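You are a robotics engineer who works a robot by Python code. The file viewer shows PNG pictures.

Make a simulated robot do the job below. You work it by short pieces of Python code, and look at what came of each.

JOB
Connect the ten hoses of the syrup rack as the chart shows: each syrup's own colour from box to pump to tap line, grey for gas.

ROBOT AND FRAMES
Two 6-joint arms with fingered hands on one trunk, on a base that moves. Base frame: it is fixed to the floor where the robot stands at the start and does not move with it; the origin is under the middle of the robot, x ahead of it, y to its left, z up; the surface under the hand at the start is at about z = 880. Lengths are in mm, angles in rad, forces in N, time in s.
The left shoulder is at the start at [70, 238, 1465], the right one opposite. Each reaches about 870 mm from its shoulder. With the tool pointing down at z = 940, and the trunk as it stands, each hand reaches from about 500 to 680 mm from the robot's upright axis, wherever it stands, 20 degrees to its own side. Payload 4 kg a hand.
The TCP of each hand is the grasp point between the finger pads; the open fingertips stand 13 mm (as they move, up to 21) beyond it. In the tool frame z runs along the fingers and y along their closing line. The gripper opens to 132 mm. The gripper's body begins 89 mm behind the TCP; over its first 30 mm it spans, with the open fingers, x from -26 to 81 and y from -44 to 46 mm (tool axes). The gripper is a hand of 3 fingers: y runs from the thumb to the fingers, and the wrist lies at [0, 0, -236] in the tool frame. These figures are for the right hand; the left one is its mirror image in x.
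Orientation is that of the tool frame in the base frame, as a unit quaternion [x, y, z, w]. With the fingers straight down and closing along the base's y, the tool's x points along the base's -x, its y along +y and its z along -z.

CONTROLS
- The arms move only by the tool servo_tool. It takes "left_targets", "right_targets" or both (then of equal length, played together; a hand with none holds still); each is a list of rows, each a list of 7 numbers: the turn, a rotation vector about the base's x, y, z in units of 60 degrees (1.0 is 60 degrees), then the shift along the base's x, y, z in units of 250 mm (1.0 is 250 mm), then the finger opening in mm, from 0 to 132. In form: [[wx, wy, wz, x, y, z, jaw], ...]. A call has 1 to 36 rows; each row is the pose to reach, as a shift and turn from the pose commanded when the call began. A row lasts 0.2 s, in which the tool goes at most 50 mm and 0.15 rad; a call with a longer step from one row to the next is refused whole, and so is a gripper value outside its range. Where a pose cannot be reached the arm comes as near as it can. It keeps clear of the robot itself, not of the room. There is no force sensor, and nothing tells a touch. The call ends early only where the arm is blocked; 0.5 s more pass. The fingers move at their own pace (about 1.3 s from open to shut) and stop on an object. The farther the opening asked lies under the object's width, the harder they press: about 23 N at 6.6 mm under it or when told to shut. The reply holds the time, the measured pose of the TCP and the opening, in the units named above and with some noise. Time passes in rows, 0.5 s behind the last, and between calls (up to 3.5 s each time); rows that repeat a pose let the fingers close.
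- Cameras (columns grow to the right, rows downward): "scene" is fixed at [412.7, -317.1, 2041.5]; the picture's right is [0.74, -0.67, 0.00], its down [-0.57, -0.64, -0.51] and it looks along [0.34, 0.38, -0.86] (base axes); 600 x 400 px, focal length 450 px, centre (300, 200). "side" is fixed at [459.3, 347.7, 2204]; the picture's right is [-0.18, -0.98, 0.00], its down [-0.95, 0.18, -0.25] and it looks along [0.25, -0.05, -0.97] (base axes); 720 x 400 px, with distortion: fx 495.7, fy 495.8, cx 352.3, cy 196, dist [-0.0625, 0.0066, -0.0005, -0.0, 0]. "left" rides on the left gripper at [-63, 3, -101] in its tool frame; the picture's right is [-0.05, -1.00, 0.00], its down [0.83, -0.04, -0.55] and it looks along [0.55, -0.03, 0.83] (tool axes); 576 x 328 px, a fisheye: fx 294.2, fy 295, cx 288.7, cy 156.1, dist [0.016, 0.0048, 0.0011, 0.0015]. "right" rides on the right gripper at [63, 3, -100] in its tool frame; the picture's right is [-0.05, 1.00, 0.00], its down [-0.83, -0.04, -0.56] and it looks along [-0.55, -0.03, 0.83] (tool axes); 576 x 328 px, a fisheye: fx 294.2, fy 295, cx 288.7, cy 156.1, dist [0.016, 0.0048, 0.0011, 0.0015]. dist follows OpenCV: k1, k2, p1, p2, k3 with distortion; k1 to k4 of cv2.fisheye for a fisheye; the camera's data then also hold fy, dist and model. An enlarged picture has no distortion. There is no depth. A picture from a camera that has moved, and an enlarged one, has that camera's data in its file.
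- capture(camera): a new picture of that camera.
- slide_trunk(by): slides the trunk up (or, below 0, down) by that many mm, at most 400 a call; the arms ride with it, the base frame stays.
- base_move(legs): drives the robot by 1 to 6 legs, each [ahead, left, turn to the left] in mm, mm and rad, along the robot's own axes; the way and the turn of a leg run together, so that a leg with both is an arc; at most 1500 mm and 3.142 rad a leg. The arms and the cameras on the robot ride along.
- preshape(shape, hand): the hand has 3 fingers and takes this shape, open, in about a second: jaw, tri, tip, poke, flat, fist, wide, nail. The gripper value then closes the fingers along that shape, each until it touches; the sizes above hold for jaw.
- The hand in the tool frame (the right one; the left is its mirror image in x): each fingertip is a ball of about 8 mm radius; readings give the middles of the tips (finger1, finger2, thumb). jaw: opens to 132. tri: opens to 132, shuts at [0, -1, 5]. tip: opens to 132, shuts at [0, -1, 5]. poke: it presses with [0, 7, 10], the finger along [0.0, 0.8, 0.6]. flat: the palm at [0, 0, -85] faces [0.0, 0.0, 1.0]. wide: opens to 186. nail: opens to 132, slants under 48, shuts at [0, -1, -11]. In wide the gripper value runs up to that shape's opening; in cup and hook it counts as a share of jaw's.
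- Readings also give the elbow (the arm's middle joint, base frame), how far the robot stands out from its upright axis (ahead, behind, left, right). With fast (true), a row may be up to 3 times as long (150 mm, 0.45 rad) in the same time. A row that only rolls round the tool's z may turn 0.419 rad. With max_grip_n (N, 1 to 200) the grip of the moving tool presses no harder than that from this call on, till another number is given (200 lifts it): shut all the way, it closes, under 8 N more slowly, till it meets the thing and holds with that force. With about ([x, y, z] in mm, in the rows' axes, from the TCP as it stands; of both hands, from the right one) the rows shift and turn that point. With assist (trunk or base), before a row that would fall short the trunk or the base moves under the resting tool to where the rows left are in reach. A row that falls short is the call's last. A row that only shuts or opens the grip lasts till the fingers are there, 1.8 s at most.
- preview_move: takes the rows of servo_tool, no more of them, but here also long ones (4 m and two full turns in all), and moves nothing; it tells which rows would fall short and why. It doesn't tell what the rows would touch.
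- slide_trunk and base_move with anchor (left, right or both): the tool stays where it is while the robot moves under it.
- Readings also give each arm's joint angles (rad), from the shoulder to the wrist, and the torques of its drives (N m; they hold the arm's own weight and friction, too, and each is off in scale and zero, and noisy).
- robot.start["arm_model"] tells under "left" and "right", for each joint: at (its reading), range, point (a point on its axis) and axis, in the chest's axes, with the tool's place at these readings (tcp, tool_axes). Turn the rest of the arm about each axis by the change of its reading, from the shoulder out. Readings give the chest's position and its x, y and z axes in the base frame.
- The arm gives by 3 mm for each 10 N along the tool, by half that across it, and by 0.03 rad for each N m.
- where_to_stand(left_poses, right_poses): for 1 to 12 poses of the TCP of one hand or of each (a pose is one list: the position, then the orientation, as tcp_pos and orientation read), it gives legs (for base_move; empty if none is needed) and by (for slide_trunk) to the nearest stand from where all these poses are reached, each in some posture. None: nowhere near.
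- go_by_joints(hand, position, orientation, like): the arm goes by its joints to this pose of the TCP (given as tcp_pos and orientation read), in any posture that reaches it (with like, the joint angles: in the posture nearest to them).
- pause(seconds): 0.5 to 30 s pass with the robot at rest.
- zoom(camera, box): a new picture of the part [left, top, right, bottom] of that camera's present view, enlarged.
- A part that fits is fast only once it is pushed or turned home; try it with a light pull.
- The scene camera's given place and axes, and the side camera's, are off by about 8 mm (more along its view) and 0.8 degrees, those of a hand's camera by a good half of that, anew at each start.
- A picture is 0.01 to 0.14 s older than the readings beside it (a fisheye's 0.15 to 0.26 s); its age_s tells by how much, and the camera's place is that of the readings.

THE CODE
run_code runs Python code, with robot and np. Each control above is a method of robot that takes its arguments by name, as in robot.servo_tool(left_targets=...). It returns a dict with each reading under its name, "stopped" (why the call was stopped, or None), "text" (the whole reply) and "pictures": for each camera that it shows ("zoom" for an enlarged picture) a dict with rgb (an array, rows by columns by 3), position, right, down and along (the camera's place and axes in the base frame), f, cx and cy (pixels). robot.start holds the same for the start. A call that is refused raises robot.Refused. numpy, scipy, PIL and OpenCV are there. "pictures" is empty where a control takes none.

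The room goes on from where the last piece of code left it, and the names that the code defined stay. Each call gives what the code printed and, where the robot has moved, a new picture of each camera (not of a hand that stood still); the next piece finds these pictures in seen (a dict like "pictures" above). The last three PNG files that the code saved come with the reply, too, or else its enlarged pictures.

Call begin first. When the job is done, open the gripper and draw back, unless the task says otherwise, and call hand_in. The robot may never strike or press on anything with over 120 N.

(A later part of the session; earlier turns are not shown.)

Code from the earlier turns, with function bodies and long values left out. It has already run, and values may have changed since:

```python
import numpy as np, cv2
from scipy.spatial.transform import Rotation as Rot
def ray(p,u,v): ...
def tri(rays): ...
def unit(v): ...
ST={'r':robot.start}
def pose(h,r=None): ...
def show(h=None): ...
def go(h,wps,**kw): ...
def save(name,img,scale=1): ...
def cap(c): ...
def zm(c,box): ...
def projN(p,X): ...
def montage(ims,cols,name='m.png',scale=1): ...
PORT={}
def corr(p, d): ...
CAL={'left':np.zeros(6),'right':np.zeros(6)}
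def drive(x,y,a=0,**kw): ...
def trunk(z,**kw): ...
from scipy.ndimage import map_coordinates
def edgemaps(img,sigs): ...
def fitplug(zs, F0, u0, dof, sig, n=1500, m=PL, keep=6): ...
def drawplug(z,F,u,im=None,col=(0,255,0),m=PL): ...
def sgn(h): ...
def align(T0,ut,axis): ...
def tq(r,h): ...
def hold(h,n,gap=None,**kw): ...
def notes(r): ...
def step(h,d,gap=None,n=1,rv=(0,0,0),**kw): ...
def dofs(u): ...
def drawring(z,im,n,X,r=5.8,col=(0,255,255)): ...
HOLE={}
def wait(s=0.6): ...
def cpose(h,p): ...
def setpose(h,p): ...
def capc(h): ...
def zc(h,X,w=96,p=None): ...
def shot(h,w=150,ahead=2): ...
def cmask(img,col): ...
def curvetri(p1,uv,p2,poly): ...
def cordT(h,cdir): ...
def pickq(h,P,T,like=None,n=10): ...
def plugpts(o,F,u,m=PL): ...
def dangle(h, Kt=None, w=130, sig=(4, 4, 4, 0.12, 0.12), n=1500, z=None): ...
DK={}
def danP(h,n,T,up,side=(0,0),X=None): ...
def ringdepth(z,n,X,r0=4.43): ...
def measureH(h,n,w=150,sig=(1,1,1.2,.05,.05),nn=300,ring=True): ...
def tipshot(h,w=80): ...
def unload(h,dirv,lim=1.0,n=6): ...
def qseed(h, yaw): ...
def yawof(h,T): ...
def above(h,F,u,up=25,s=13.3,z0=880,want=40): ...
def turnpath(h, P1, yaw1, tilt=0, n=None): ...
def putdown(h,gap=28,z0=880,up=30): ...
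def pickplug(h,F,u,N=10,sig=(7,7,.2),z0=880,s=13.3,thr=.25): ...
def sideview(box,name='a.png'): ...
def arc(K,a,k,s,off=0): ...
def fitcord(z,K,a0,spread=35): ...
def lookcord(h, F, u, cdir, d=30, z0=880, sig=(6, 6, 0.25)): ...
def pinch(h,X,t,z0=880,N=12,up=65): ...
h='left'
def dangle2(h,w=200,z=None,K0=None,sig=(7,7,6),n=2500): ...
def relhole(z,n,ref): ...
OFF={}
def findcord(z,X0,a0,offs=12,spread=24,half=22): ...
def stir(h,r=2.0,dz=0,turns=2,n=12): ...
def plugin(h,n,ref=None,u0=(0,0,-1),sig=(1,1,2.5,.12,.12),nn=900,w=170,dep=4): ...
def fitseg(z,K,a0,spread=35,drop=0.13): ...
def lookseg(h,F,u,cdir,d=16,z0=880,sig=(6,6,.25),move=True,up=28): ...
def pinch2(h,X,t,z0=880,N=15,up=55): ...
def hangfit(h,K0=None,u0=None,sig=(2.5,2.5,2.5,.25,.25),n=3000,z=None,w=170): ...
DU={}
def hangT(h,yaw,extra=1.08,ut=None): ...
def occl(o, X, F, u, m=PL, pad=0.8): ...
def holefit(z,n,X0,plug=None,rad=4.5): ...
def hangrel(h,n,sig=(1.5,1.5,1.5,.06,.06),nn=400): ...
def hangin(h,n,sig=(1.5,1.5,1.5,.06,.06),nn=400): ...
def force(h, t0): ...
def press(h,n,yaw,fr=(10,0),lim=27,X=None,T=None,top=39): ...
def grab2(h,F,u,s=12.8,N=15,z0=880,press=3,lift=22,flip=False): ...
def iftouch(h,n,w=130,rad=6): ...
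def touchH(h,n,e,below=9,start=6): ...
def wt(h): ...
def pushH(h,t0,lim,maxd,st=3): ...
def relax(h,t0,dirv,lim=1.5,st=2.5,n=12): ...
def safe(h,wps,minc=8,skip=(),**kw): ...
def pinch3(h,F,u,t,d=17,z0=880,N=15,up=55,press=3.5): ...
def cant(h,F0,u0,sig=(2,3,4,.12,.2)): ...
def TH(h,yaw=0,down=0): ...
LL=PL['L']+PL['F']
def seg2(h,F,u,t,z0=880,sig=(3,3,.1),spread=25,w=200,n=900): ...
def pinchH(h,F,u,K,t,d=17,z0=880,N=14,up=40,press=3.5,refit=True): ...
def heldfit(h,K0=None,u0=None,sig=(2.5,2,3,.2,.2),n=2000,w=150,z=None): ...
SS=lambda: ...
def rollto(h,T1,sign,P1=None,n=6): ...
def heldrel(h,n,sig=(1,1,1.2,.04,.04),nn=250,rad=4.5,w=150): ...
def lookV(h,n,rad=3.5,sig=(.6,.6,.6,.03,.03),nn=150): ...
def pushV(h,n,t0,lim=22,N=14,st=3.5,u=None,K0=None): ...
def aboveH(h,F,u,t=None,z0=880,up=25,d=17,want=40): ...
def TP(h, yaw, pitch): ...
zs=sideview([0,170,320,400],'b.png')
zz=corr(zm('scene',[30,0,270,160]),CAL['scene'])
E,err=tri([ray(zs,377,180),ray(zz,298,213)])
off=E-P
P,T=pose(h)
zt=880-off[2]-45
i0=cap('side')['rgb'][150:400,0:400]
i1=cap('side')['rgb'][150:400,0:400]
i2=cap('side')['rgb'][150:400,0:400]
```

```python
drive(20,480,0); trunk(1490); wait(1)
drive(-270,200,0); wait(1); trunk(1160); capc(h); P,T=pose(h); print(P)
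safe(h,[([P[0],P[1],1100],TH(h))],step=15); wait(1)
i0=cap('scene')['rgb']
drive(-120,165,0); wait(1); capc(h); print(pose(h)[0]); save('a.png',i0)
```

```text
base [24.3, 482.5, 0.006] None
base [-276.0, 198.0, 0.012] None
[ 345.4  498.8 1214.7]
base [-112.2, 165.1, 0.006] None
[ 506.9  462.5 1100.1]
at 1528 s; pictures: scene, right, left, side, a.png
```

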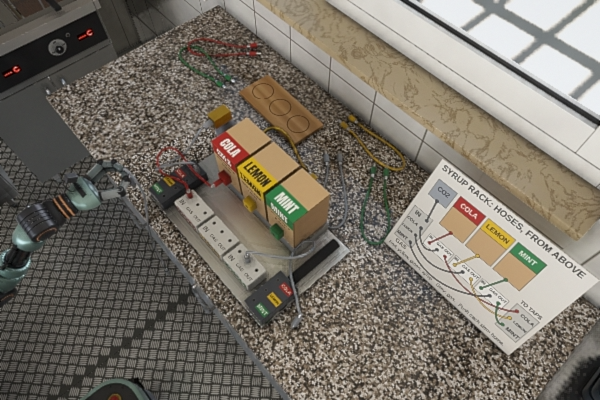

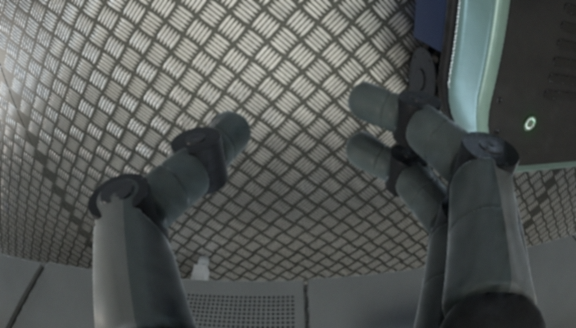

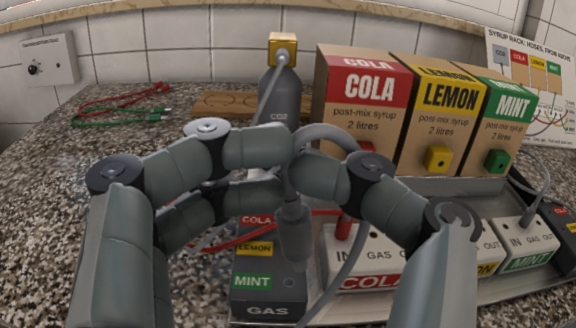

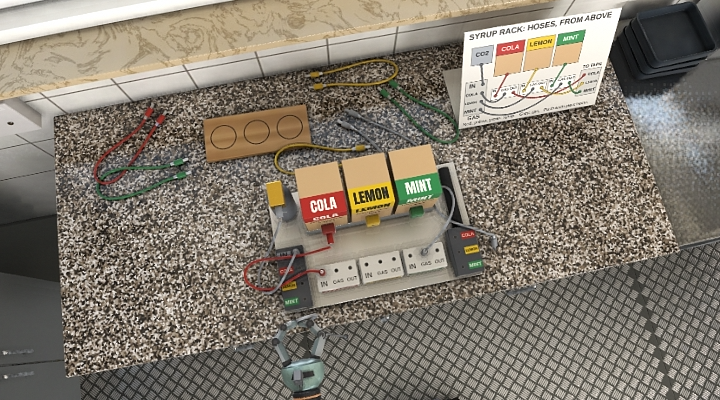

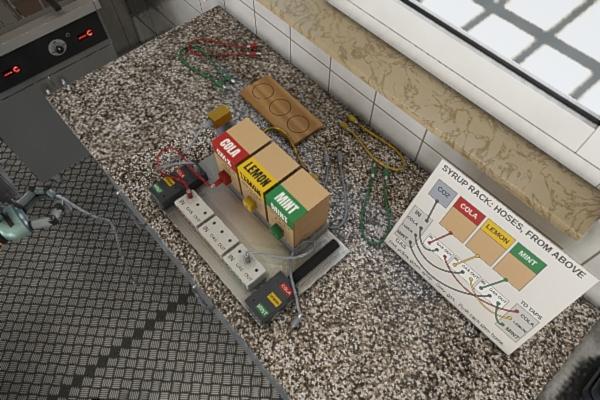

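```python
tip,u,s,im0,z=heldfit(h,sig=(1.5,1.5,2,.12,.12),n=1200)
T=align(TH(h),DU[h],np.array([0,0,-1.])); P=PORT['gC']+[0,0,0]-T@(DK[h]+52*DU[h]); print(P)
capc(h); safe(h,[([530,P[1]+10,1070],T)],step=12)
drive(-20,160,0); wait(.5); capc(h)
safe(h,[(P+[0,0,66],T),(P+[0,0,45],T),(P+[0,0,16],T)],step=10); wait(1)
tip,u,s,im,z=heldfit(h,sig=(1,1,1.5,.08,.08),n=500); 
z=zc(h,PORT['gC']+[-10,0,10],150); im=drawplug(z,tip-16*u,u); drawring(z,im,'gC',PORT['gC']); save('a.png',im,1.3)
```

```text
hang K [15.7 -5.3 -7.5] u tool [0.989, -0.15, 0.005] tip [ 499.6  449.2 1033. ] lean [ 0.3 -8.8] 0.288
[644.3 451.6 999.3]
base [-21.4, 161.5, 0.007] None
hang K [15.  -5.2 -7.8] u tool [0.982, -0.186, -0.028] tip [634.4 449.3 948.5] lean [-1.8 -2.2] 0.338
at 1545 s; pictures: scene, right, left, side, a.png
```

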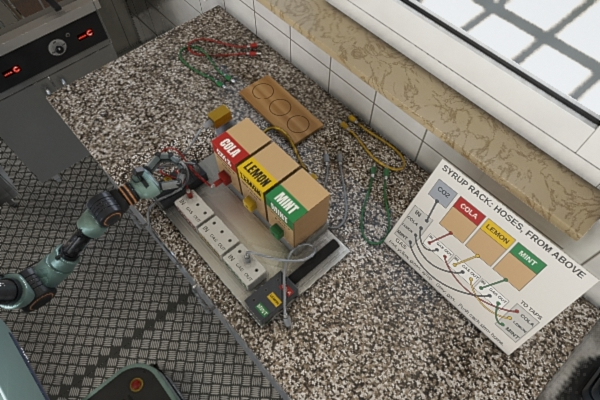

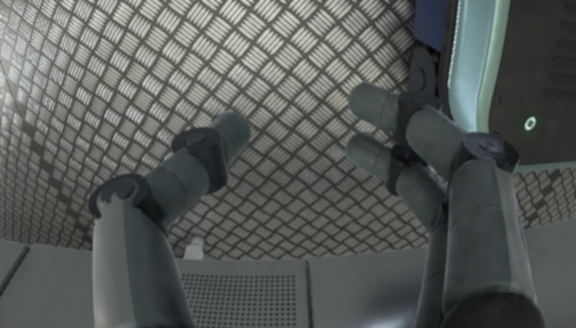

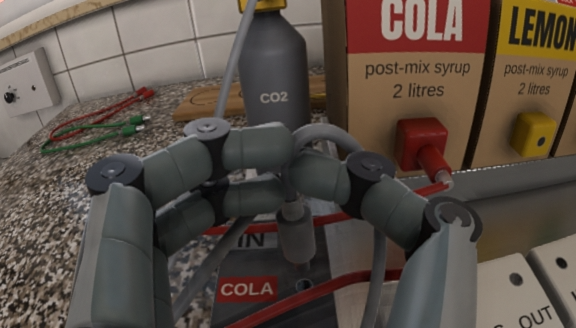

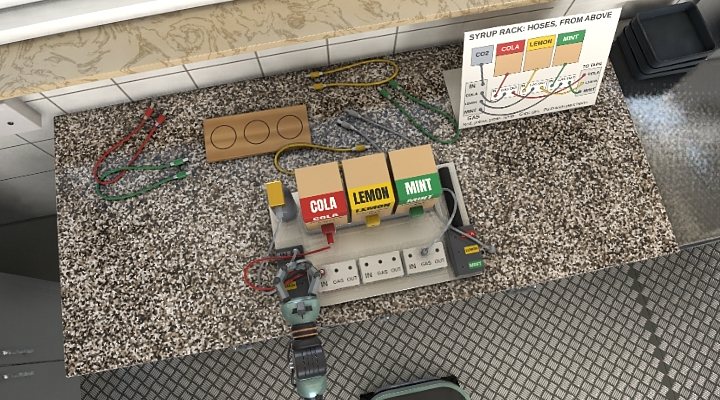

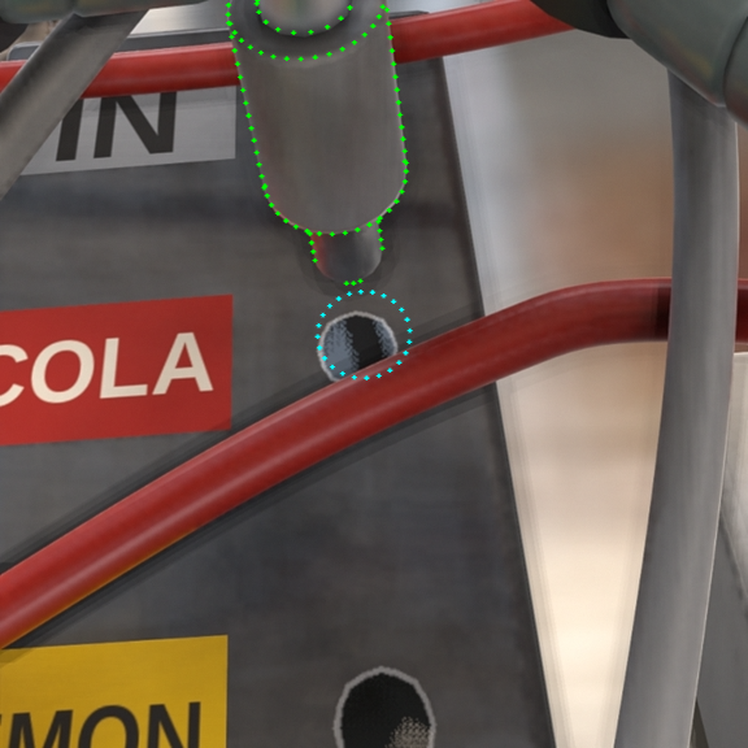

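```python
def upright(h):
    P,T=pose(h); tipt=DK[h]+52*DU[h]; T1=align(T,DU[h],np.array([0,0,-1.])); rv=Rot.from_matrix(T1@T.T).as_rotvec()
    step(h,T@tipt-T1@tipt,n=3,rv=rv)
upright(h)
def lookV(h,n,rad=3.5,sig=(.6,.6,.6,.03,.03),nn=150,ref=None,w=150,at=40):
    wait(.5); P,T=pose(h); z=zc(h,P+T@(DK[h]+at*DU[h]),w)
    tip,u,s,im,z=heldfit(h,sig=sig,n=nn,z=z); X,sf,vis=holefit(z,n,HOLE.get(n,PORT[n]),(tip-16*u,u),rad); drawring(z,im,n,X,r=5.3)
    if ref:
        R,sr,_=holefit(z,ref,PORT[ref],None,5); drawring(z,im,ref,R,r=5.3); print('   ref',R-PORT[ref],round(sr,2),'hole-ref',X-R)
        if (n,ref) not in OFF: OFF[(n,ref)]=X-R
        else: X=R+OFF[(n,ref)]; sf=sr
    o=z['position']; v=tip-o; on=o+v*(X[2]-o[2])/v[2]; w=(X-on)*np.linalg.norm(v)/np.linalg.norm(on-o)
    print('   hole-tip',X-tip,'if touching',w,'ring',round(sf,2),'seen',round(vis,2),'dX',X-PORT[n]); return X-tip,w,u,min(s,sf),im
e,w,u,s,i1=lookV(h,'gC',rad=5,ref='gL',w=185,at=70,sig=(1,1,1,.05,.05),nn=300)
step(h,e+[0,0,4],n=5)
e,w,u,s,i2=lookV(h,'gC',rad=5,ref='gL',w=185,at=65); t0=tq(ST['r'],h)
montage([i1,i2],2,'a.png')
```

```text
hang K [14.9 -5.5 -8.3] u tool [0.982, -0.187, -0.016] tip [635.1 449.4 948.3] lean [0.7 0.3] 0.348
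   ref [-1.9  0.6  0. ] 0.49 hole-ref [39.5  0.9  0.8]
   hole-tip [ -0.3   0.6 -17.3] if touching [-11.4  -0.6   0. ] ring 0.31 seen 1.0 dX [-2.   1.3  0. ]
hang K [14.7 -5.3 -8.3] u tool [0.981, -0.19, -0.025] tip [634.9 448.5 935.3] lean [0.1 0.1] 0.401
   ref [-1.2  0.3  0. ] 0.48 hole-ref [39.3  0.6  0.8]
   hole-tip [ 0.6  1.2 -4.3] if touching [-2.4  0.9  0. ] ring 0.48 seen 0.63 dX [-1.2  1.   0. ]
at 1560 s; pictures: scene, left, side, a.png
```

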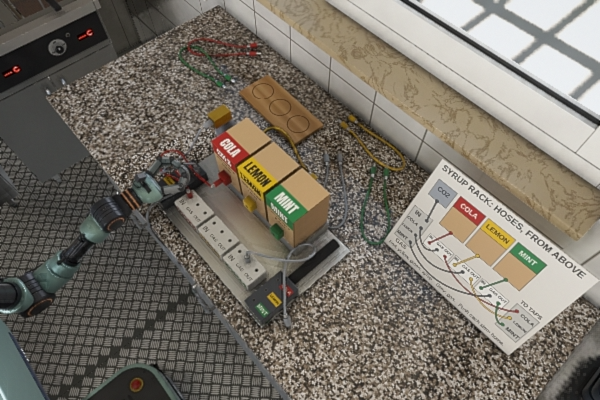

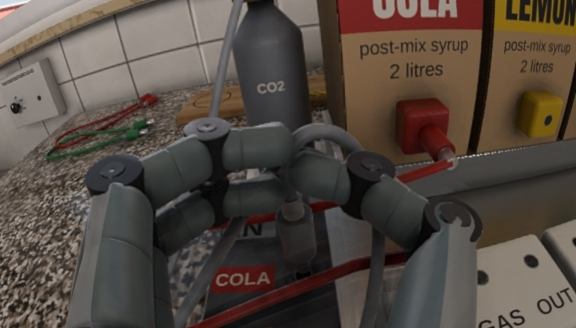

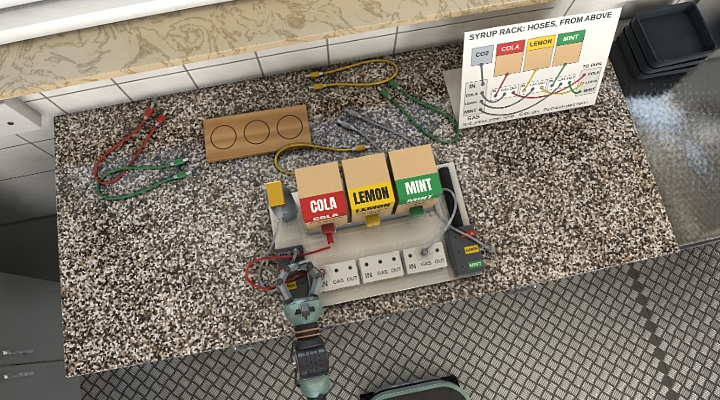

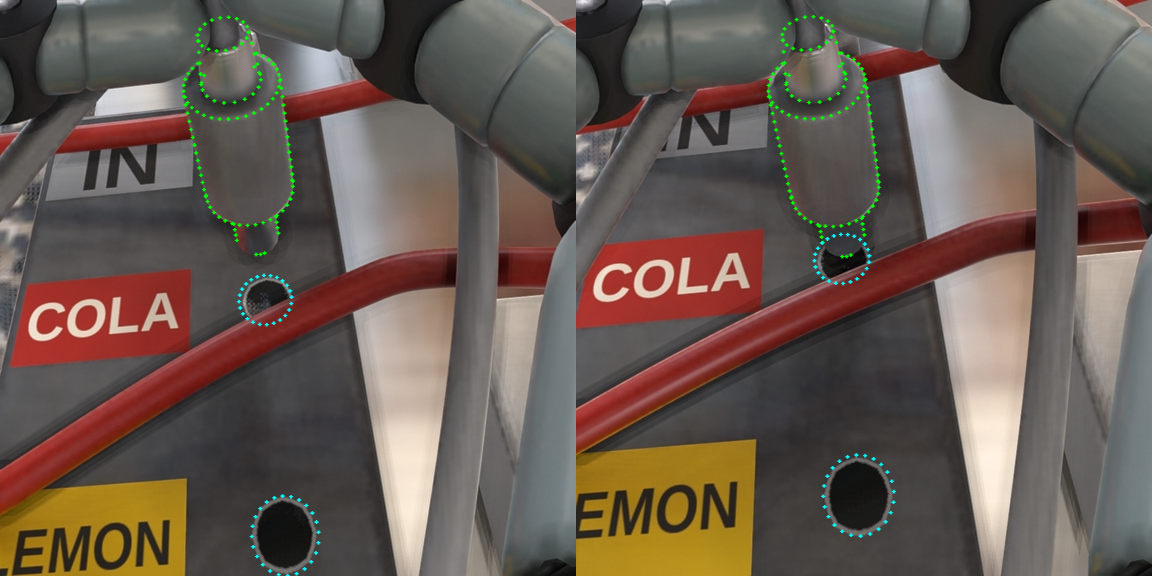

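```python
step(h,[e[0],e[1],0],n=1); step(h,[0,0,e[2]-3.5],n=4)
e,w,u,s,i2=lookV(h,'gC',rad=3,ref='gL',w=185,at=62); f=force(h,t0); print(f)
ims=[i2[:480,60:400]]
if f[2]<3 and np.hypot(e[0],e[1])<2.2:
    hold(h,2,gap=0,max_grip_n=23)
    i3,d,f=pushV(h,'gC',t0,lim=9,N=4,u=u); ims+=i3
montage(ims,5,'a.png',.8)
```

```text
hang K [14.6 -5.3 -8.4] u tool [0.981, -0.192, -0.028] tip [635.  448.4 927.2] lean [-0.  -0.1] 0.381
   ref [-2.6  0.2  0. ] 0.46 hole-ref [39.2  0.4  0.8]
   hole-tip [-0.9  1.2  3.8] if touching [1.9 1.5 0. ] ring 0.46 seen 0.47 dX [-2.7  0.9  0. ]
[-0.7 -0.2  0.2]
hang K [14.2 -6.5 -8.8] u tool [0.986, -0.164, -0.008] tip [635.7 447.6 924.5] lean [1.2 1.6] 0.314
   depth 6.5 force [-0.4 -0.1  2.4] [[-12.3, 2.4, -10.8], [12.0, 4.3, -11.1], [0.1, -10.5, -10.8]]
hang K [13.8 -6.6 -8.8] u tool [0.986, -0.163, -0.024] tip [634.4 447.9 923.5] lean [0.3 1.7] 0.323
   depth 7.5 force [-1.9  0.4  4.6] [[-12.3, 2.4, -10.8], [12.0, 4.3, -11.1], [0.1, -10.5, -10.8]]
hang K [13.8 -6.7 -8.9] u tool [0.982, -0.184, -0.032] tip [635.9 447.1 919.3] lean [-0.1  0.5] 0.311
   depth 11.7 force [-0.4 -0.5  3.5] [[-12.3, 2.4, -10.8], [12.0, 4.3, -11.1], [0.1, -10.5, -10.8]]
hang K [13.5 -6.6 -8.7] u tool [0.985, -0.169, -0.022] tip [635.1 449.2 918.3] lean [0.8 1.4] 0.289
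   depth 12.7 force [0.7 0.7 6.3] [[-12.3, 2.4, -10.8], [12.0, 4.3, -11.1], [0.1, -10.5, -10.8]]
at 1579 s; pictures: scene, left, side, a.png
```

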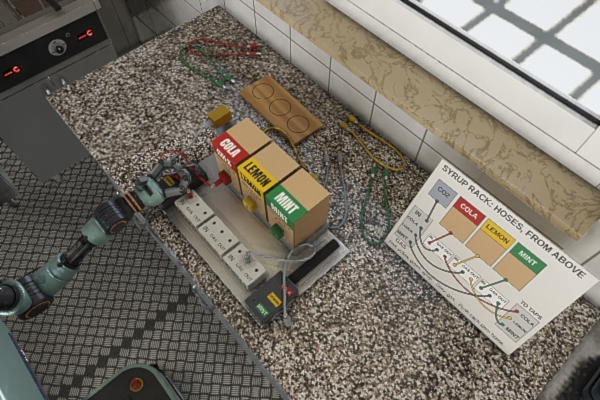

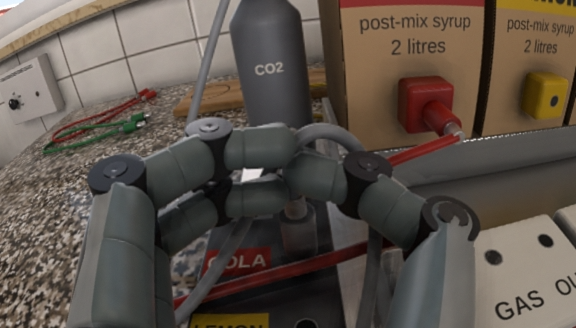

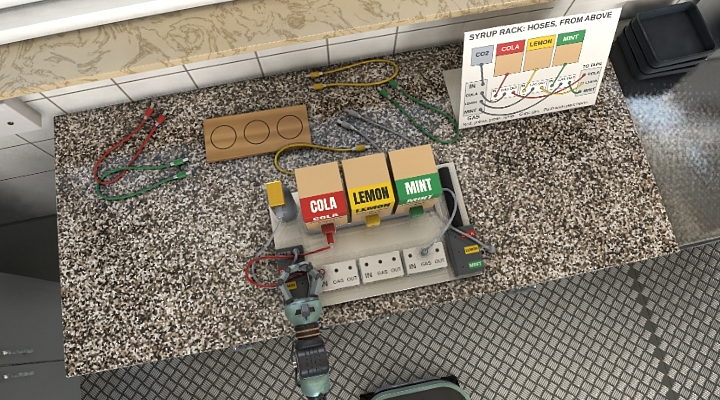

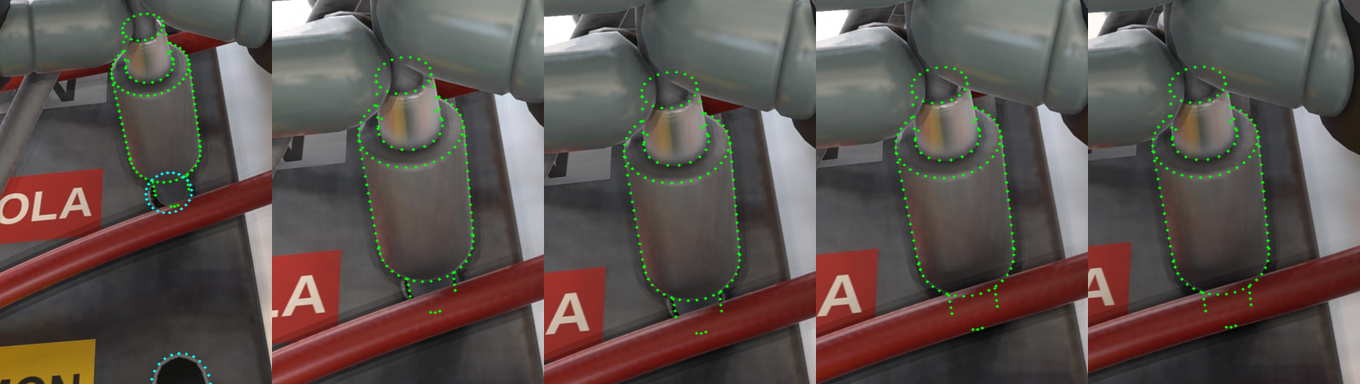

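```python
ims,d,f=pushV(h,'gC',t0,lim=21,N=8,st=4); montage(ims[-4:],4,'a.png',.7)
```

```text
hang K [12.9 -6.7 -8.9] u tool [0.985, -0.172, -0.002] tip [636.2 448.4 917.5] lean [2.1 1.2] 0.287
   depth 13.5 force [-0.6  0.8  9. ] [[-12.3, 2.4, -10.8], [11.7, 3.0, -10.5], [0.1, -10.5, -10.8]]
hang K [12.  -6.4 -9.2] u tool [0.984, -0.175, -0.009] tip [636.2 448.4 917.1] lean [1.8 1. ] 0.248
   depth 13.9 force [-0.6 -0.  12.1] [[-12.3, 2.4, -10.8], [12.0, 4.9, -11.0], [0.1, -10.5, -10.8]]
hang K [11.8 -6.5 -9.4] u tool [0.985, -0.172, -0.027] tip [635.  448.1 914.5] lean [0.8 1.2] 0.257
   depth 16.4 force [ 0.5 -0.4 11.4] [[-12.3, 2.4, -10.8], [12.0, 4.9, -11.0], [0.1, -10.5, -10.8]]
hang K [11.2 -6.4 -9.2] u tool [0.983, -0.183, -0.024] tip [635.8 449.  912.5] lean [1.2 0.5] 0.248
   depth 18.4 force [ 1.  -0.5 15.9] [[-12.3, 2.3, -10.8], [12.0, 4.9, -11.0], [-0.6, -9.8, -11.0]]
hang K [10.3 -5.9 -8.8] u tool [0.981, -0.189, -0.032] tip [636.5 448.  913.2] lean [0.9 0.1] 0.222
   depth 17.7 force [ 0.2 -0.1 20. ] [[-12.3, 2.3, -10.8], [12.7, 4.2, -9.7], [-0.6, -9.8, -11.0]]
hang K [ 9.1 -5.6 -8.9] u tool [0.982, -0.189, -0.001] tip [636.8 447.7 913.9] lean [3.  0.1] 0.184
   depth 17.1 force [-1.3  0.4 23.9] [[-12.3, 2.3, -10.8], [12.7, 4.2, -9.7], [-0.4, -8.6, -10.5]]
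at 1591 s; pictures: scene, left, side, a.png
```

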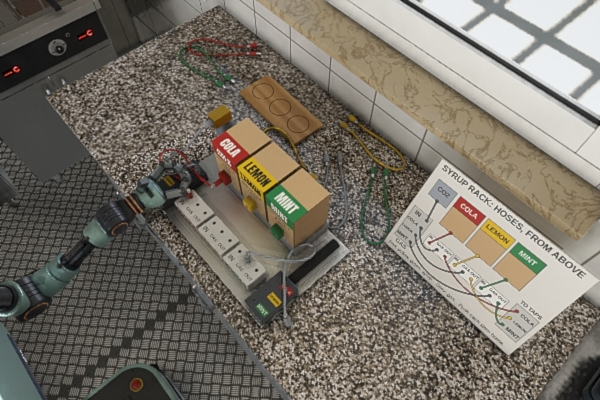

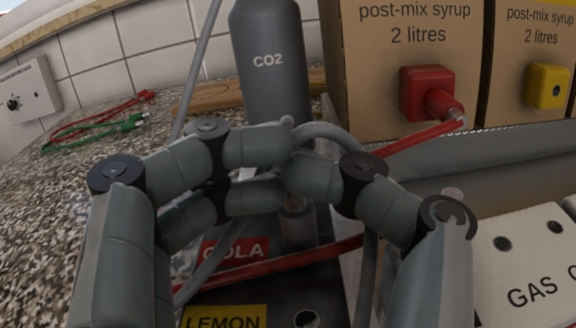

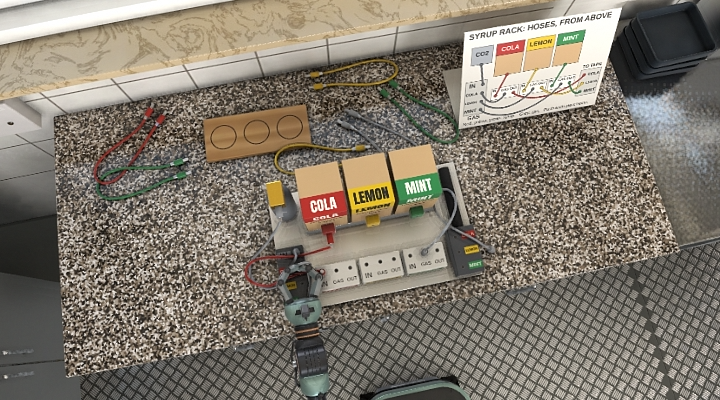

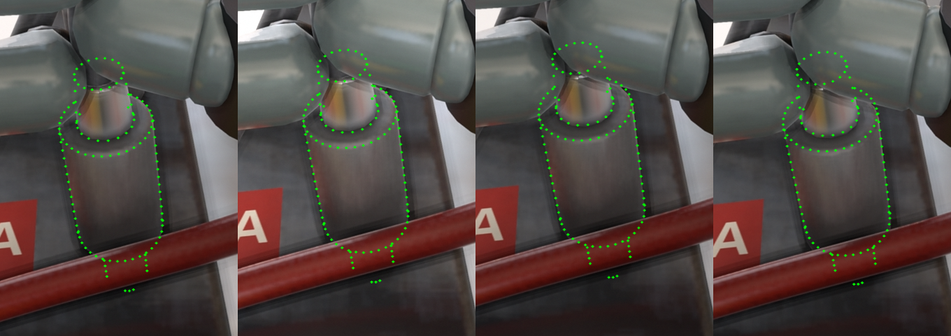

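```python
relax(h,t0,[0,0,1]); hold(h,3,gap=27); step(h,[-15,0,6],n=3); step(h,[-50,0,12],n=5); wait(1)
p=capc(h); save('a.png',p['rgb'],1.5)
drive(-230,160,0); wait(1)
zs=sideview([230,220,390,380],'b.png')
zz=corr(zm('scene',[100,130,260,290]),CAL['scene']); save('c.png',zz['rgb'])
```

```text
relaxed [-1.6 -2.6  1. ]
base [-228.4, 160.2, 0.005] None
at 1604 s; pictures: scene, right, left, side, a.png, b.png, c.png
```

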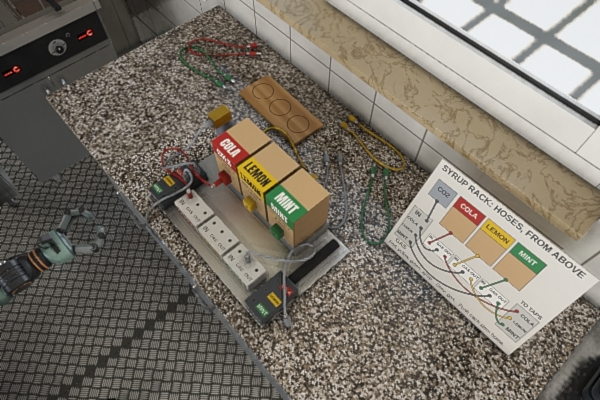

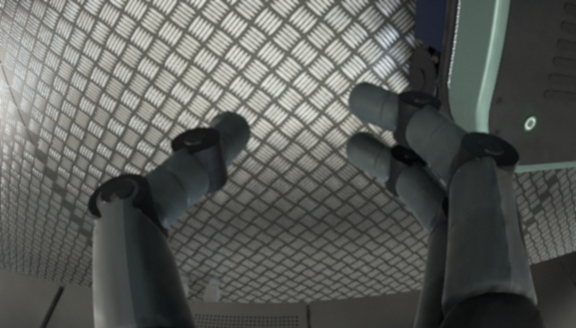

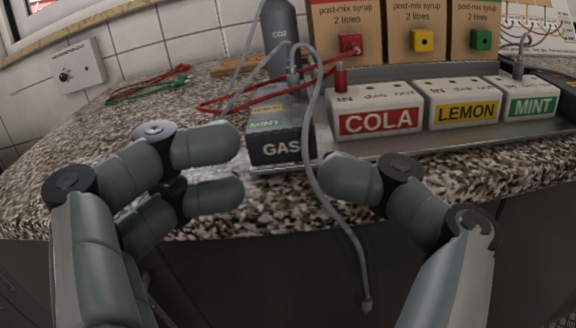

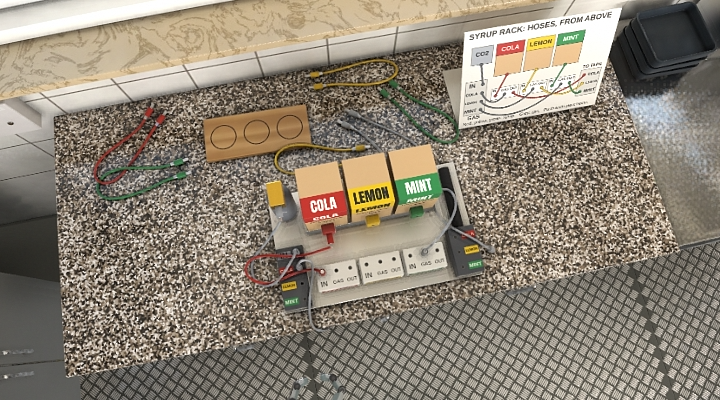

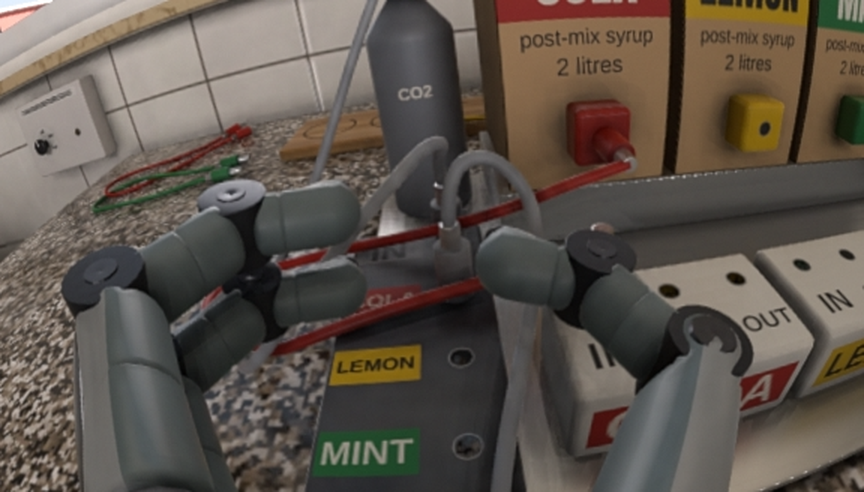

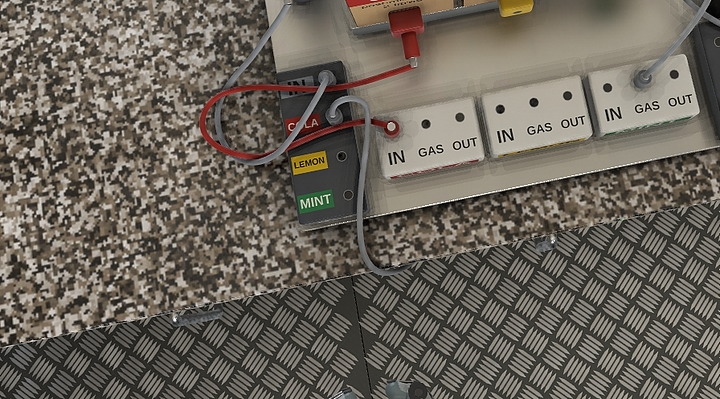

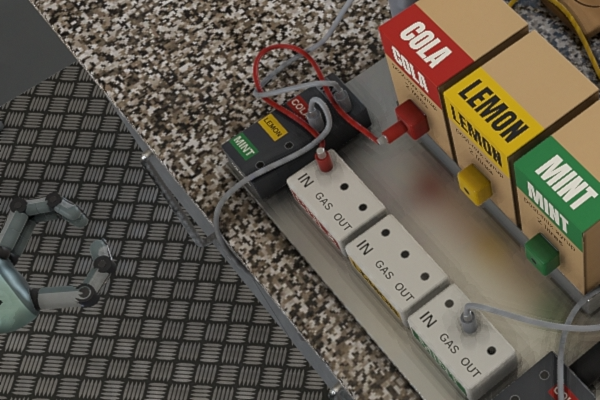

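```python
p1=capc(h)
trunk(1000); capc(h); P,T=pose(h); print(P)
drive(-240,90,0); capc(h)
go(h,[([390,385,775],TH(h))],step=15); wait(1)
p2=capc(h); save('a.png',p2['rgb'],2); show()
```

```text
[377.8 451.4 832.9]
base [-238.8, 94.8, 0.001] None
left P [390.6 384.9 774.1] x [0.0, -0.0, -1.0] z [1.0, 0.005, 0.0] gap 27.4 q [-0.04, 0.26, 0.0, 2.0, -0.02, -0.39, 1.85]
right P [-175.5 -329.8  252.2] x [-1.0, -0.002, 0.002] z [-0.002, -0.0, -1.0] gap 40.0 q [-0.71, 0.43, 0.0, 1.3, 0.58, -0.63, -1.76]
base [-238.8, 94.6, 0.001] chest [-238.4, 89.6, 999.6] t 1609.9 stopped None
at 1610 s; pictures: scene, right, left, side, a.png
```

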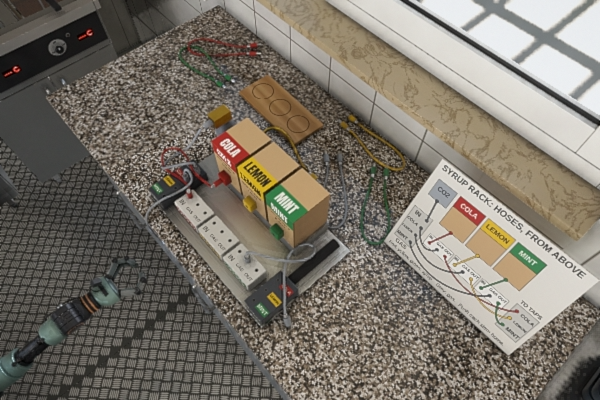

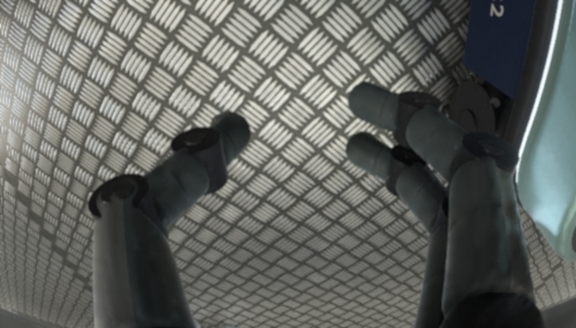

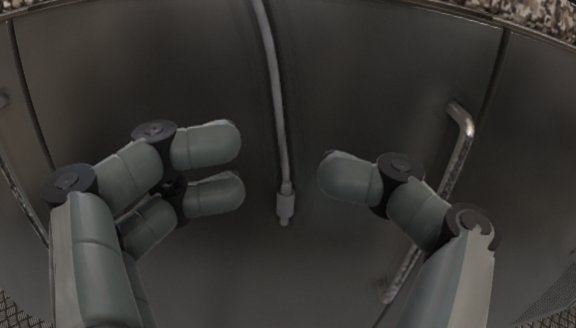

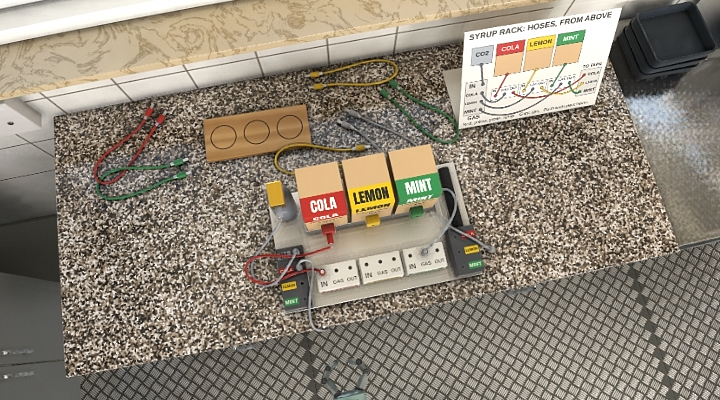

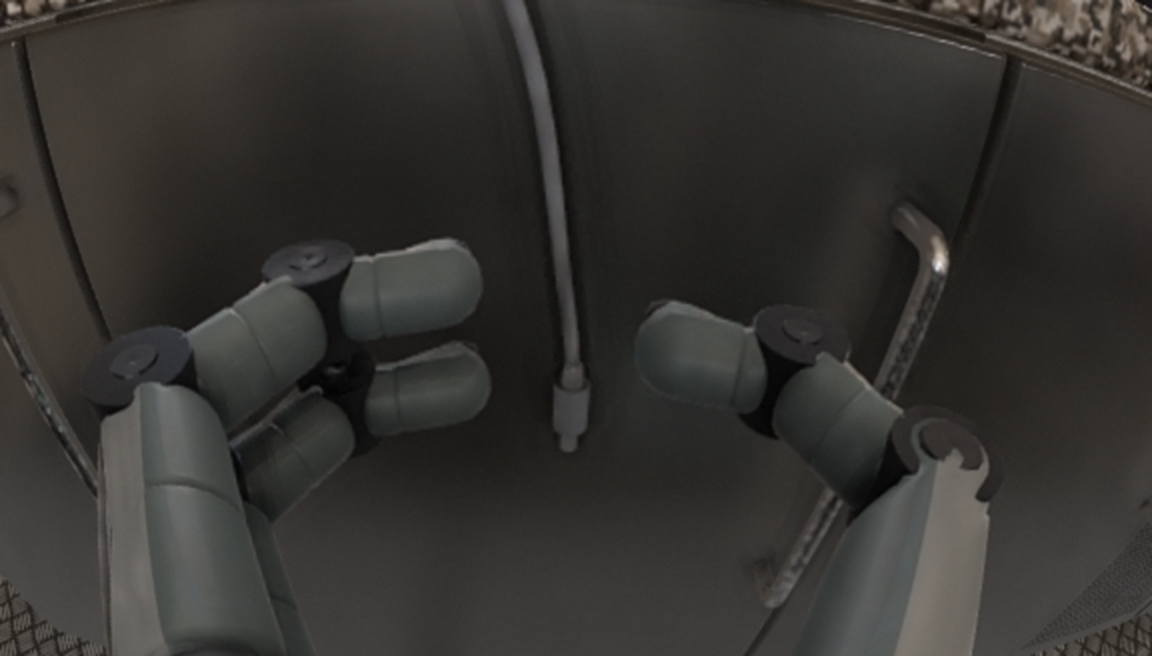

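```python
Kh,err=tri([ray(p1,367,295),ray(p2,573/2,368/2)]); print(Kh,err)
Xh=Kh+[0,0,17]
go(h,[([Xh[0]+11.5-55,Xh[1]-25,Xh[2]+15],TH(h))],step=12); wait(); za=zc(h,Kh-[0,0,15],150); p3=capc(h)
go(h,[([Xh[0]+11.5-45,Xh[1],Xh[2]],TH(h))],step=12); wait(); zb=zc(h,Kh-[0,0,15],150); p4=capc(h)
u0=np.array([0,0,-1.]); F,u,s=fitplug(zb,Kh+36*u0,u0,dofs(u0),(6,4,6,.12,.12),n=3000); print(F,u,s)
F2,u2,s2=fitplug([za,zb],F,u,dofs(u0),(2,2,2,.05,.05),n=500); print(F2,u2,s2)
montage([drawplug(za,F2,u2),drawplug(zb,F,u)],2,'a.png',.8); save('b.png',p3['rgb'],2)
```

```text
[502.6 377.9 669.1] [0.47, 0.47]
[492.5 378.1 641.2] [-0.  0. -1.] 0.304
[495.5 377.6 640.3] [-0.1 -0.  -1. ] 0.174
at 1614 s; pictures: scene, left, side, a.png, b.png
```

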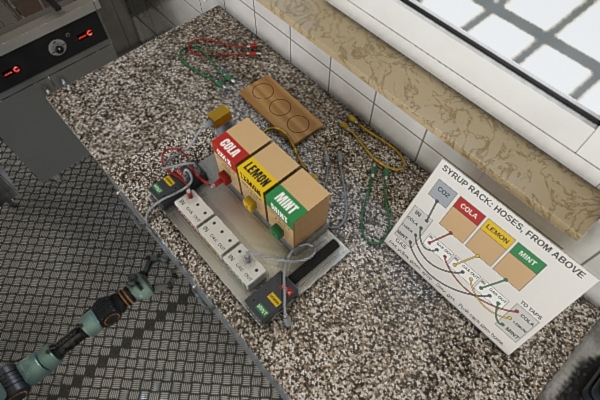

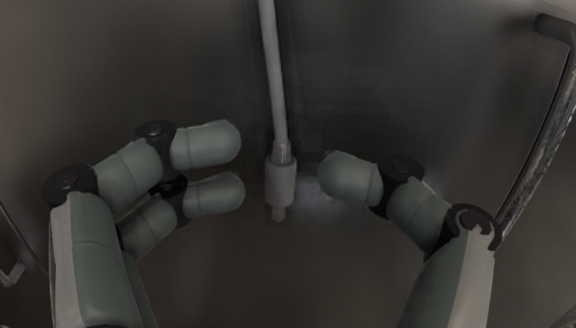

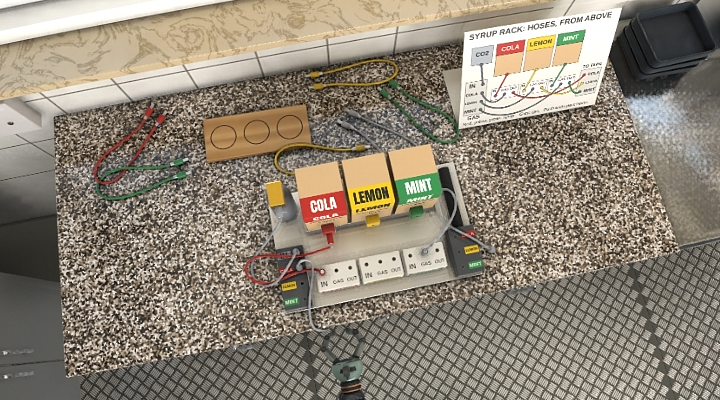

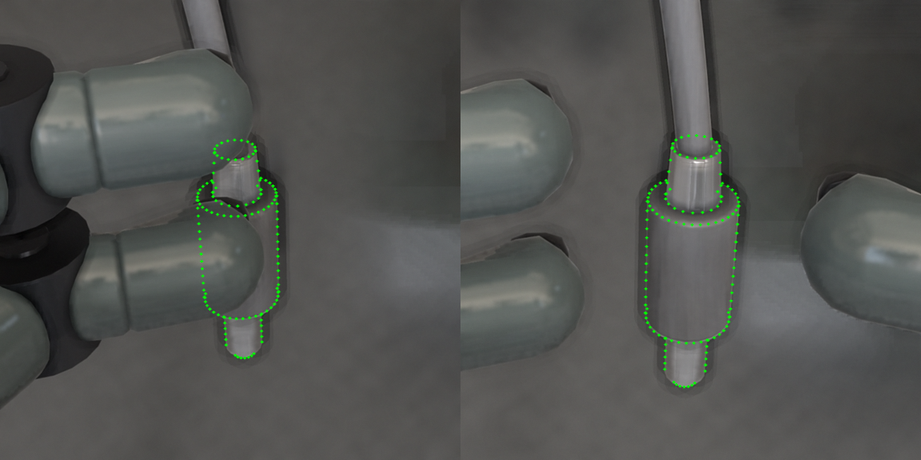

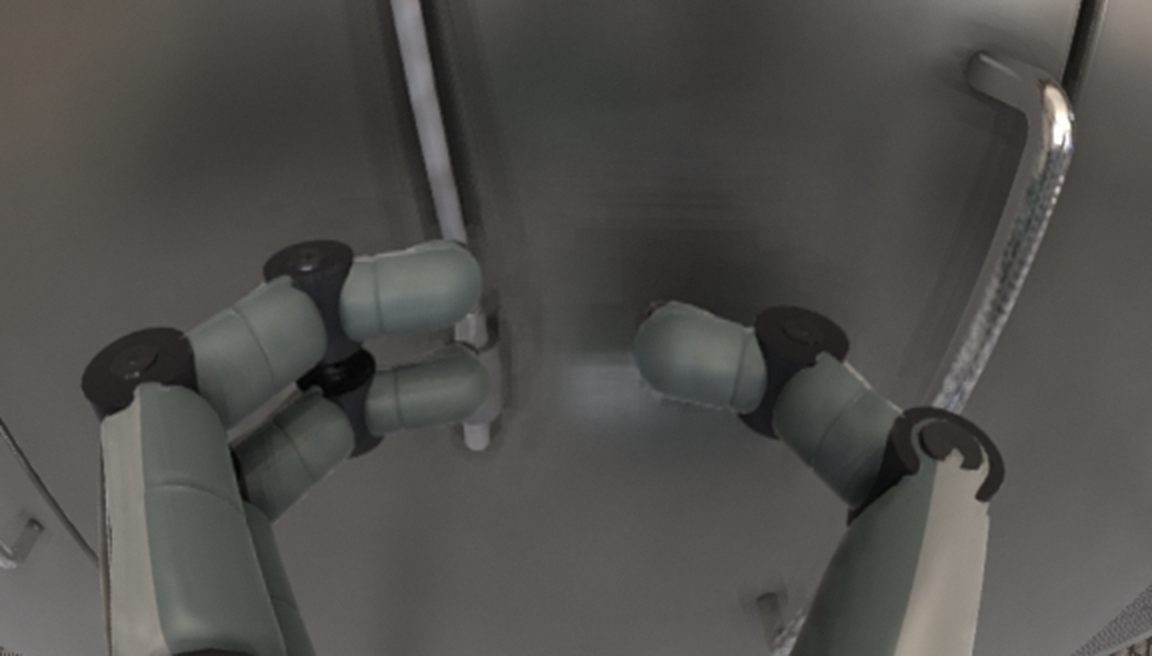

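```python
print(tri([ray(p2,903/2,211/2),ray(p3,980/2,68/2),ray(p4,541,22)]))
print(tri([ray(p2,765/2,572/2),ray(p3,768/2,603/2)]))
print(tri([ray(p2,573/2,372/2),ray(zb,*projN(zb,F-36*u)),ray(za,236/.8,150/.8)]),F-36*u,u.round(3).tolist())
print(tri([ray(p2,568/2,445/2),ray(zb,*projN(zb,F+15*u)),ray(za,244/.8,350/.8)]),F+15*u)
print(pose(h)[0])
```

```text
(array([503.4, 239.6, 758.5]), [0.11, 0.4, 0.51])
(array([537.3, 210.3, 433. ]), [0.4, 0.4])
(array([489.4, 377.4, 679.8]), [1.75, 0.62, 2.02]) [493.8 378.  677.2] [-0.034, 0.003, -0.999]
(array([496.4, 378. , 623.1]), [1.15, 0.93, 0.22]) [492.  378.2 626.2]
[468.8 379.1 686.2]
at 1614 s; pictures: none, as the robot has not moved
```

```python
def hangseg(h,F,u,sig=(2,1.5,2,.05,.05),n=500,w=150,d=17):
    wait(.5); z=zc(h,F-26*u,w); F,u,s=fitplug(z,F,u,dofs(u),sig,n=n,keep=5); K=F-LL*u
    # the cord's way above the ferrule, sideways in the picture
    P,T=z['tool']; side=T[:,1]; ppm=z['f']/((K-z['position'])@z['along']); Es=edgemaps(z['rgb'],[.4*ppm]); ss=np.arange(4,27,1.); best=None
    for a in np.arange(-.6,.61,.02):
        t=unit(-u+a*side); X=K+ss[:,None]*t; nn=np.cross(X-z['position'],t); nn/=np.linalg.norm(nn,axis=1)[:,None]; v=[]
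        for off in (-2.95,2.95):
            p=projN(z,X+off*nn); b=projN(z,X+off*nn+.3*t)-p; th=np.arctan2(b[:,0],-b[:,1]); co=[p[:,1]-.5,p[:,0]-.5]
            v.append(np.mean(map_coordinates(Es[0][0],co,order=1)*np.cos(2*th)+map_coordinates(Es[0][1],co,order=1)*np.sin(2*th)))
        sc=(min(v)+np.mean(v))/2
        if best is None or sc>best[0]: best=(sc,t)
    t=best[1]; im=drawplug(z,F,u)
    for p in projN(z,K+ss[::2,None]*t): cv2.circle(im,(int(p[0]),int(p[1])),2,(0,255,255),-1)
    print('hangseg K',K,'u',u.round(2).tolist(),s,'t',t.round(2).tolist(),round(best[0],2),'tool',T.T@(K-P)); return F,u,K,t,s,im
def hangpose(h,K,t,d=17,yaw=0):
    T=TH(h,yaw); tt=unit(t-(t@T[:,2])*T[:,2]); T=align(T,np.array([-sgn(h),0,0.]),tt); return K+d*t-T@np.array([0,0,-11.3]),T
hold(h,2,gap=18); capc(h)
K=F-36*u; P,T=hangpose(h,K,np.array([-.1,0,1.])); go(h,[(P-[14,0,0],T)],step=8)
F,u,K,t,s,i1=hangseg(h,F,u)
P,T=hangpose(h,K,unit(t+[-.06,0,0]),d=17.5); P[0]=min(P[0],504.5); print(P); t0=tq(ST['r'],h)
go(h,[(P,T)],step=5); print(force(h,t0))
F,u,K,t,s,i2=hangseg(h,F,u,sig=(1,1,1,.03,.03),n=200)
montage([i1,i2],2,'a.png',.8)
```

```text
hangseg K [495.2 377.2 676.6] u [-0.04, 0.0, -1.0] 0.29 t [0.04, 0.14, 0.99] 0.27 tool [17.   0.4  6. ]
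[504.5 379.6 693.9]
[-2.1  0.5  0.2]
hangseg K [495.8 376.8 677.1] u [-0.04, 0.0, -1.0] 0.343 t [0.04, 0.12, 0.99] 0.23 tool [16.5 -0.4 -8.7]
at 1619 s; pictures: scene, left, side, a.png
```

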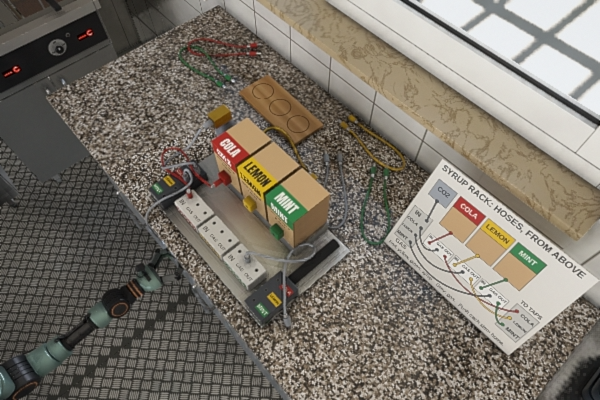

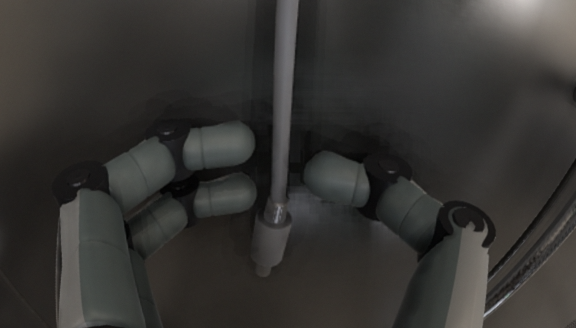

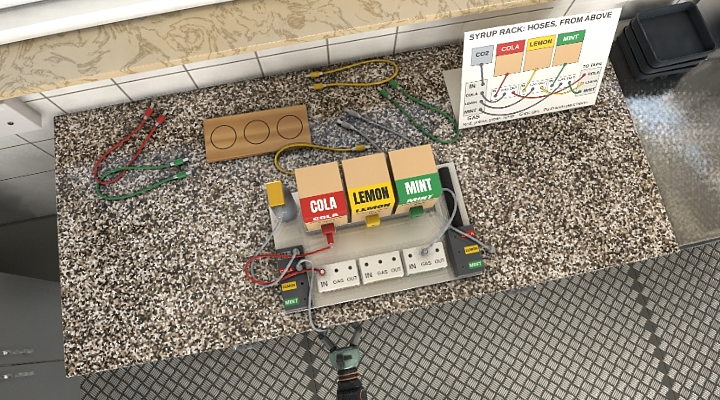

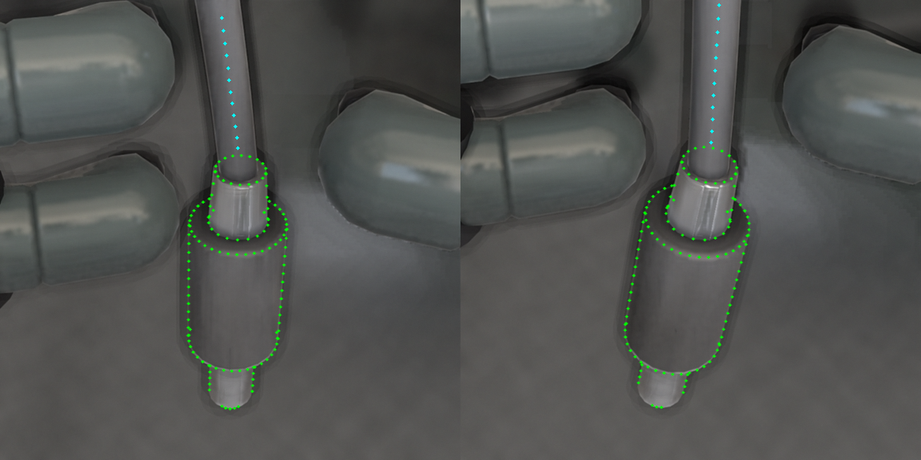

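```python
step(h,[0,0,.7],n=1); r=hold(h,6,gap=0,max_grip_n=14); step(h,[-60,0,10],n=6); wait(1); print(ST['r'][h+'_fingertips'])
tip,u,s,im,z=heldfit(h,[17,-4,-10],[1,0,0],n=1500); save('a.png',im)
```

```text
[[-11.3, 5.6, -12.0], [12.6, 5.9, -9.4], [-1.0, -9.6, -11.1]]
hang K [17.3 -4.5 -9.8] u tool [0.991, -0.133, -0.012] tip [432.6 358.2 636.1] lean [ -0.6 -15.2] 0.352
at 1624 s; pictures: scene, left, side, a.png
```

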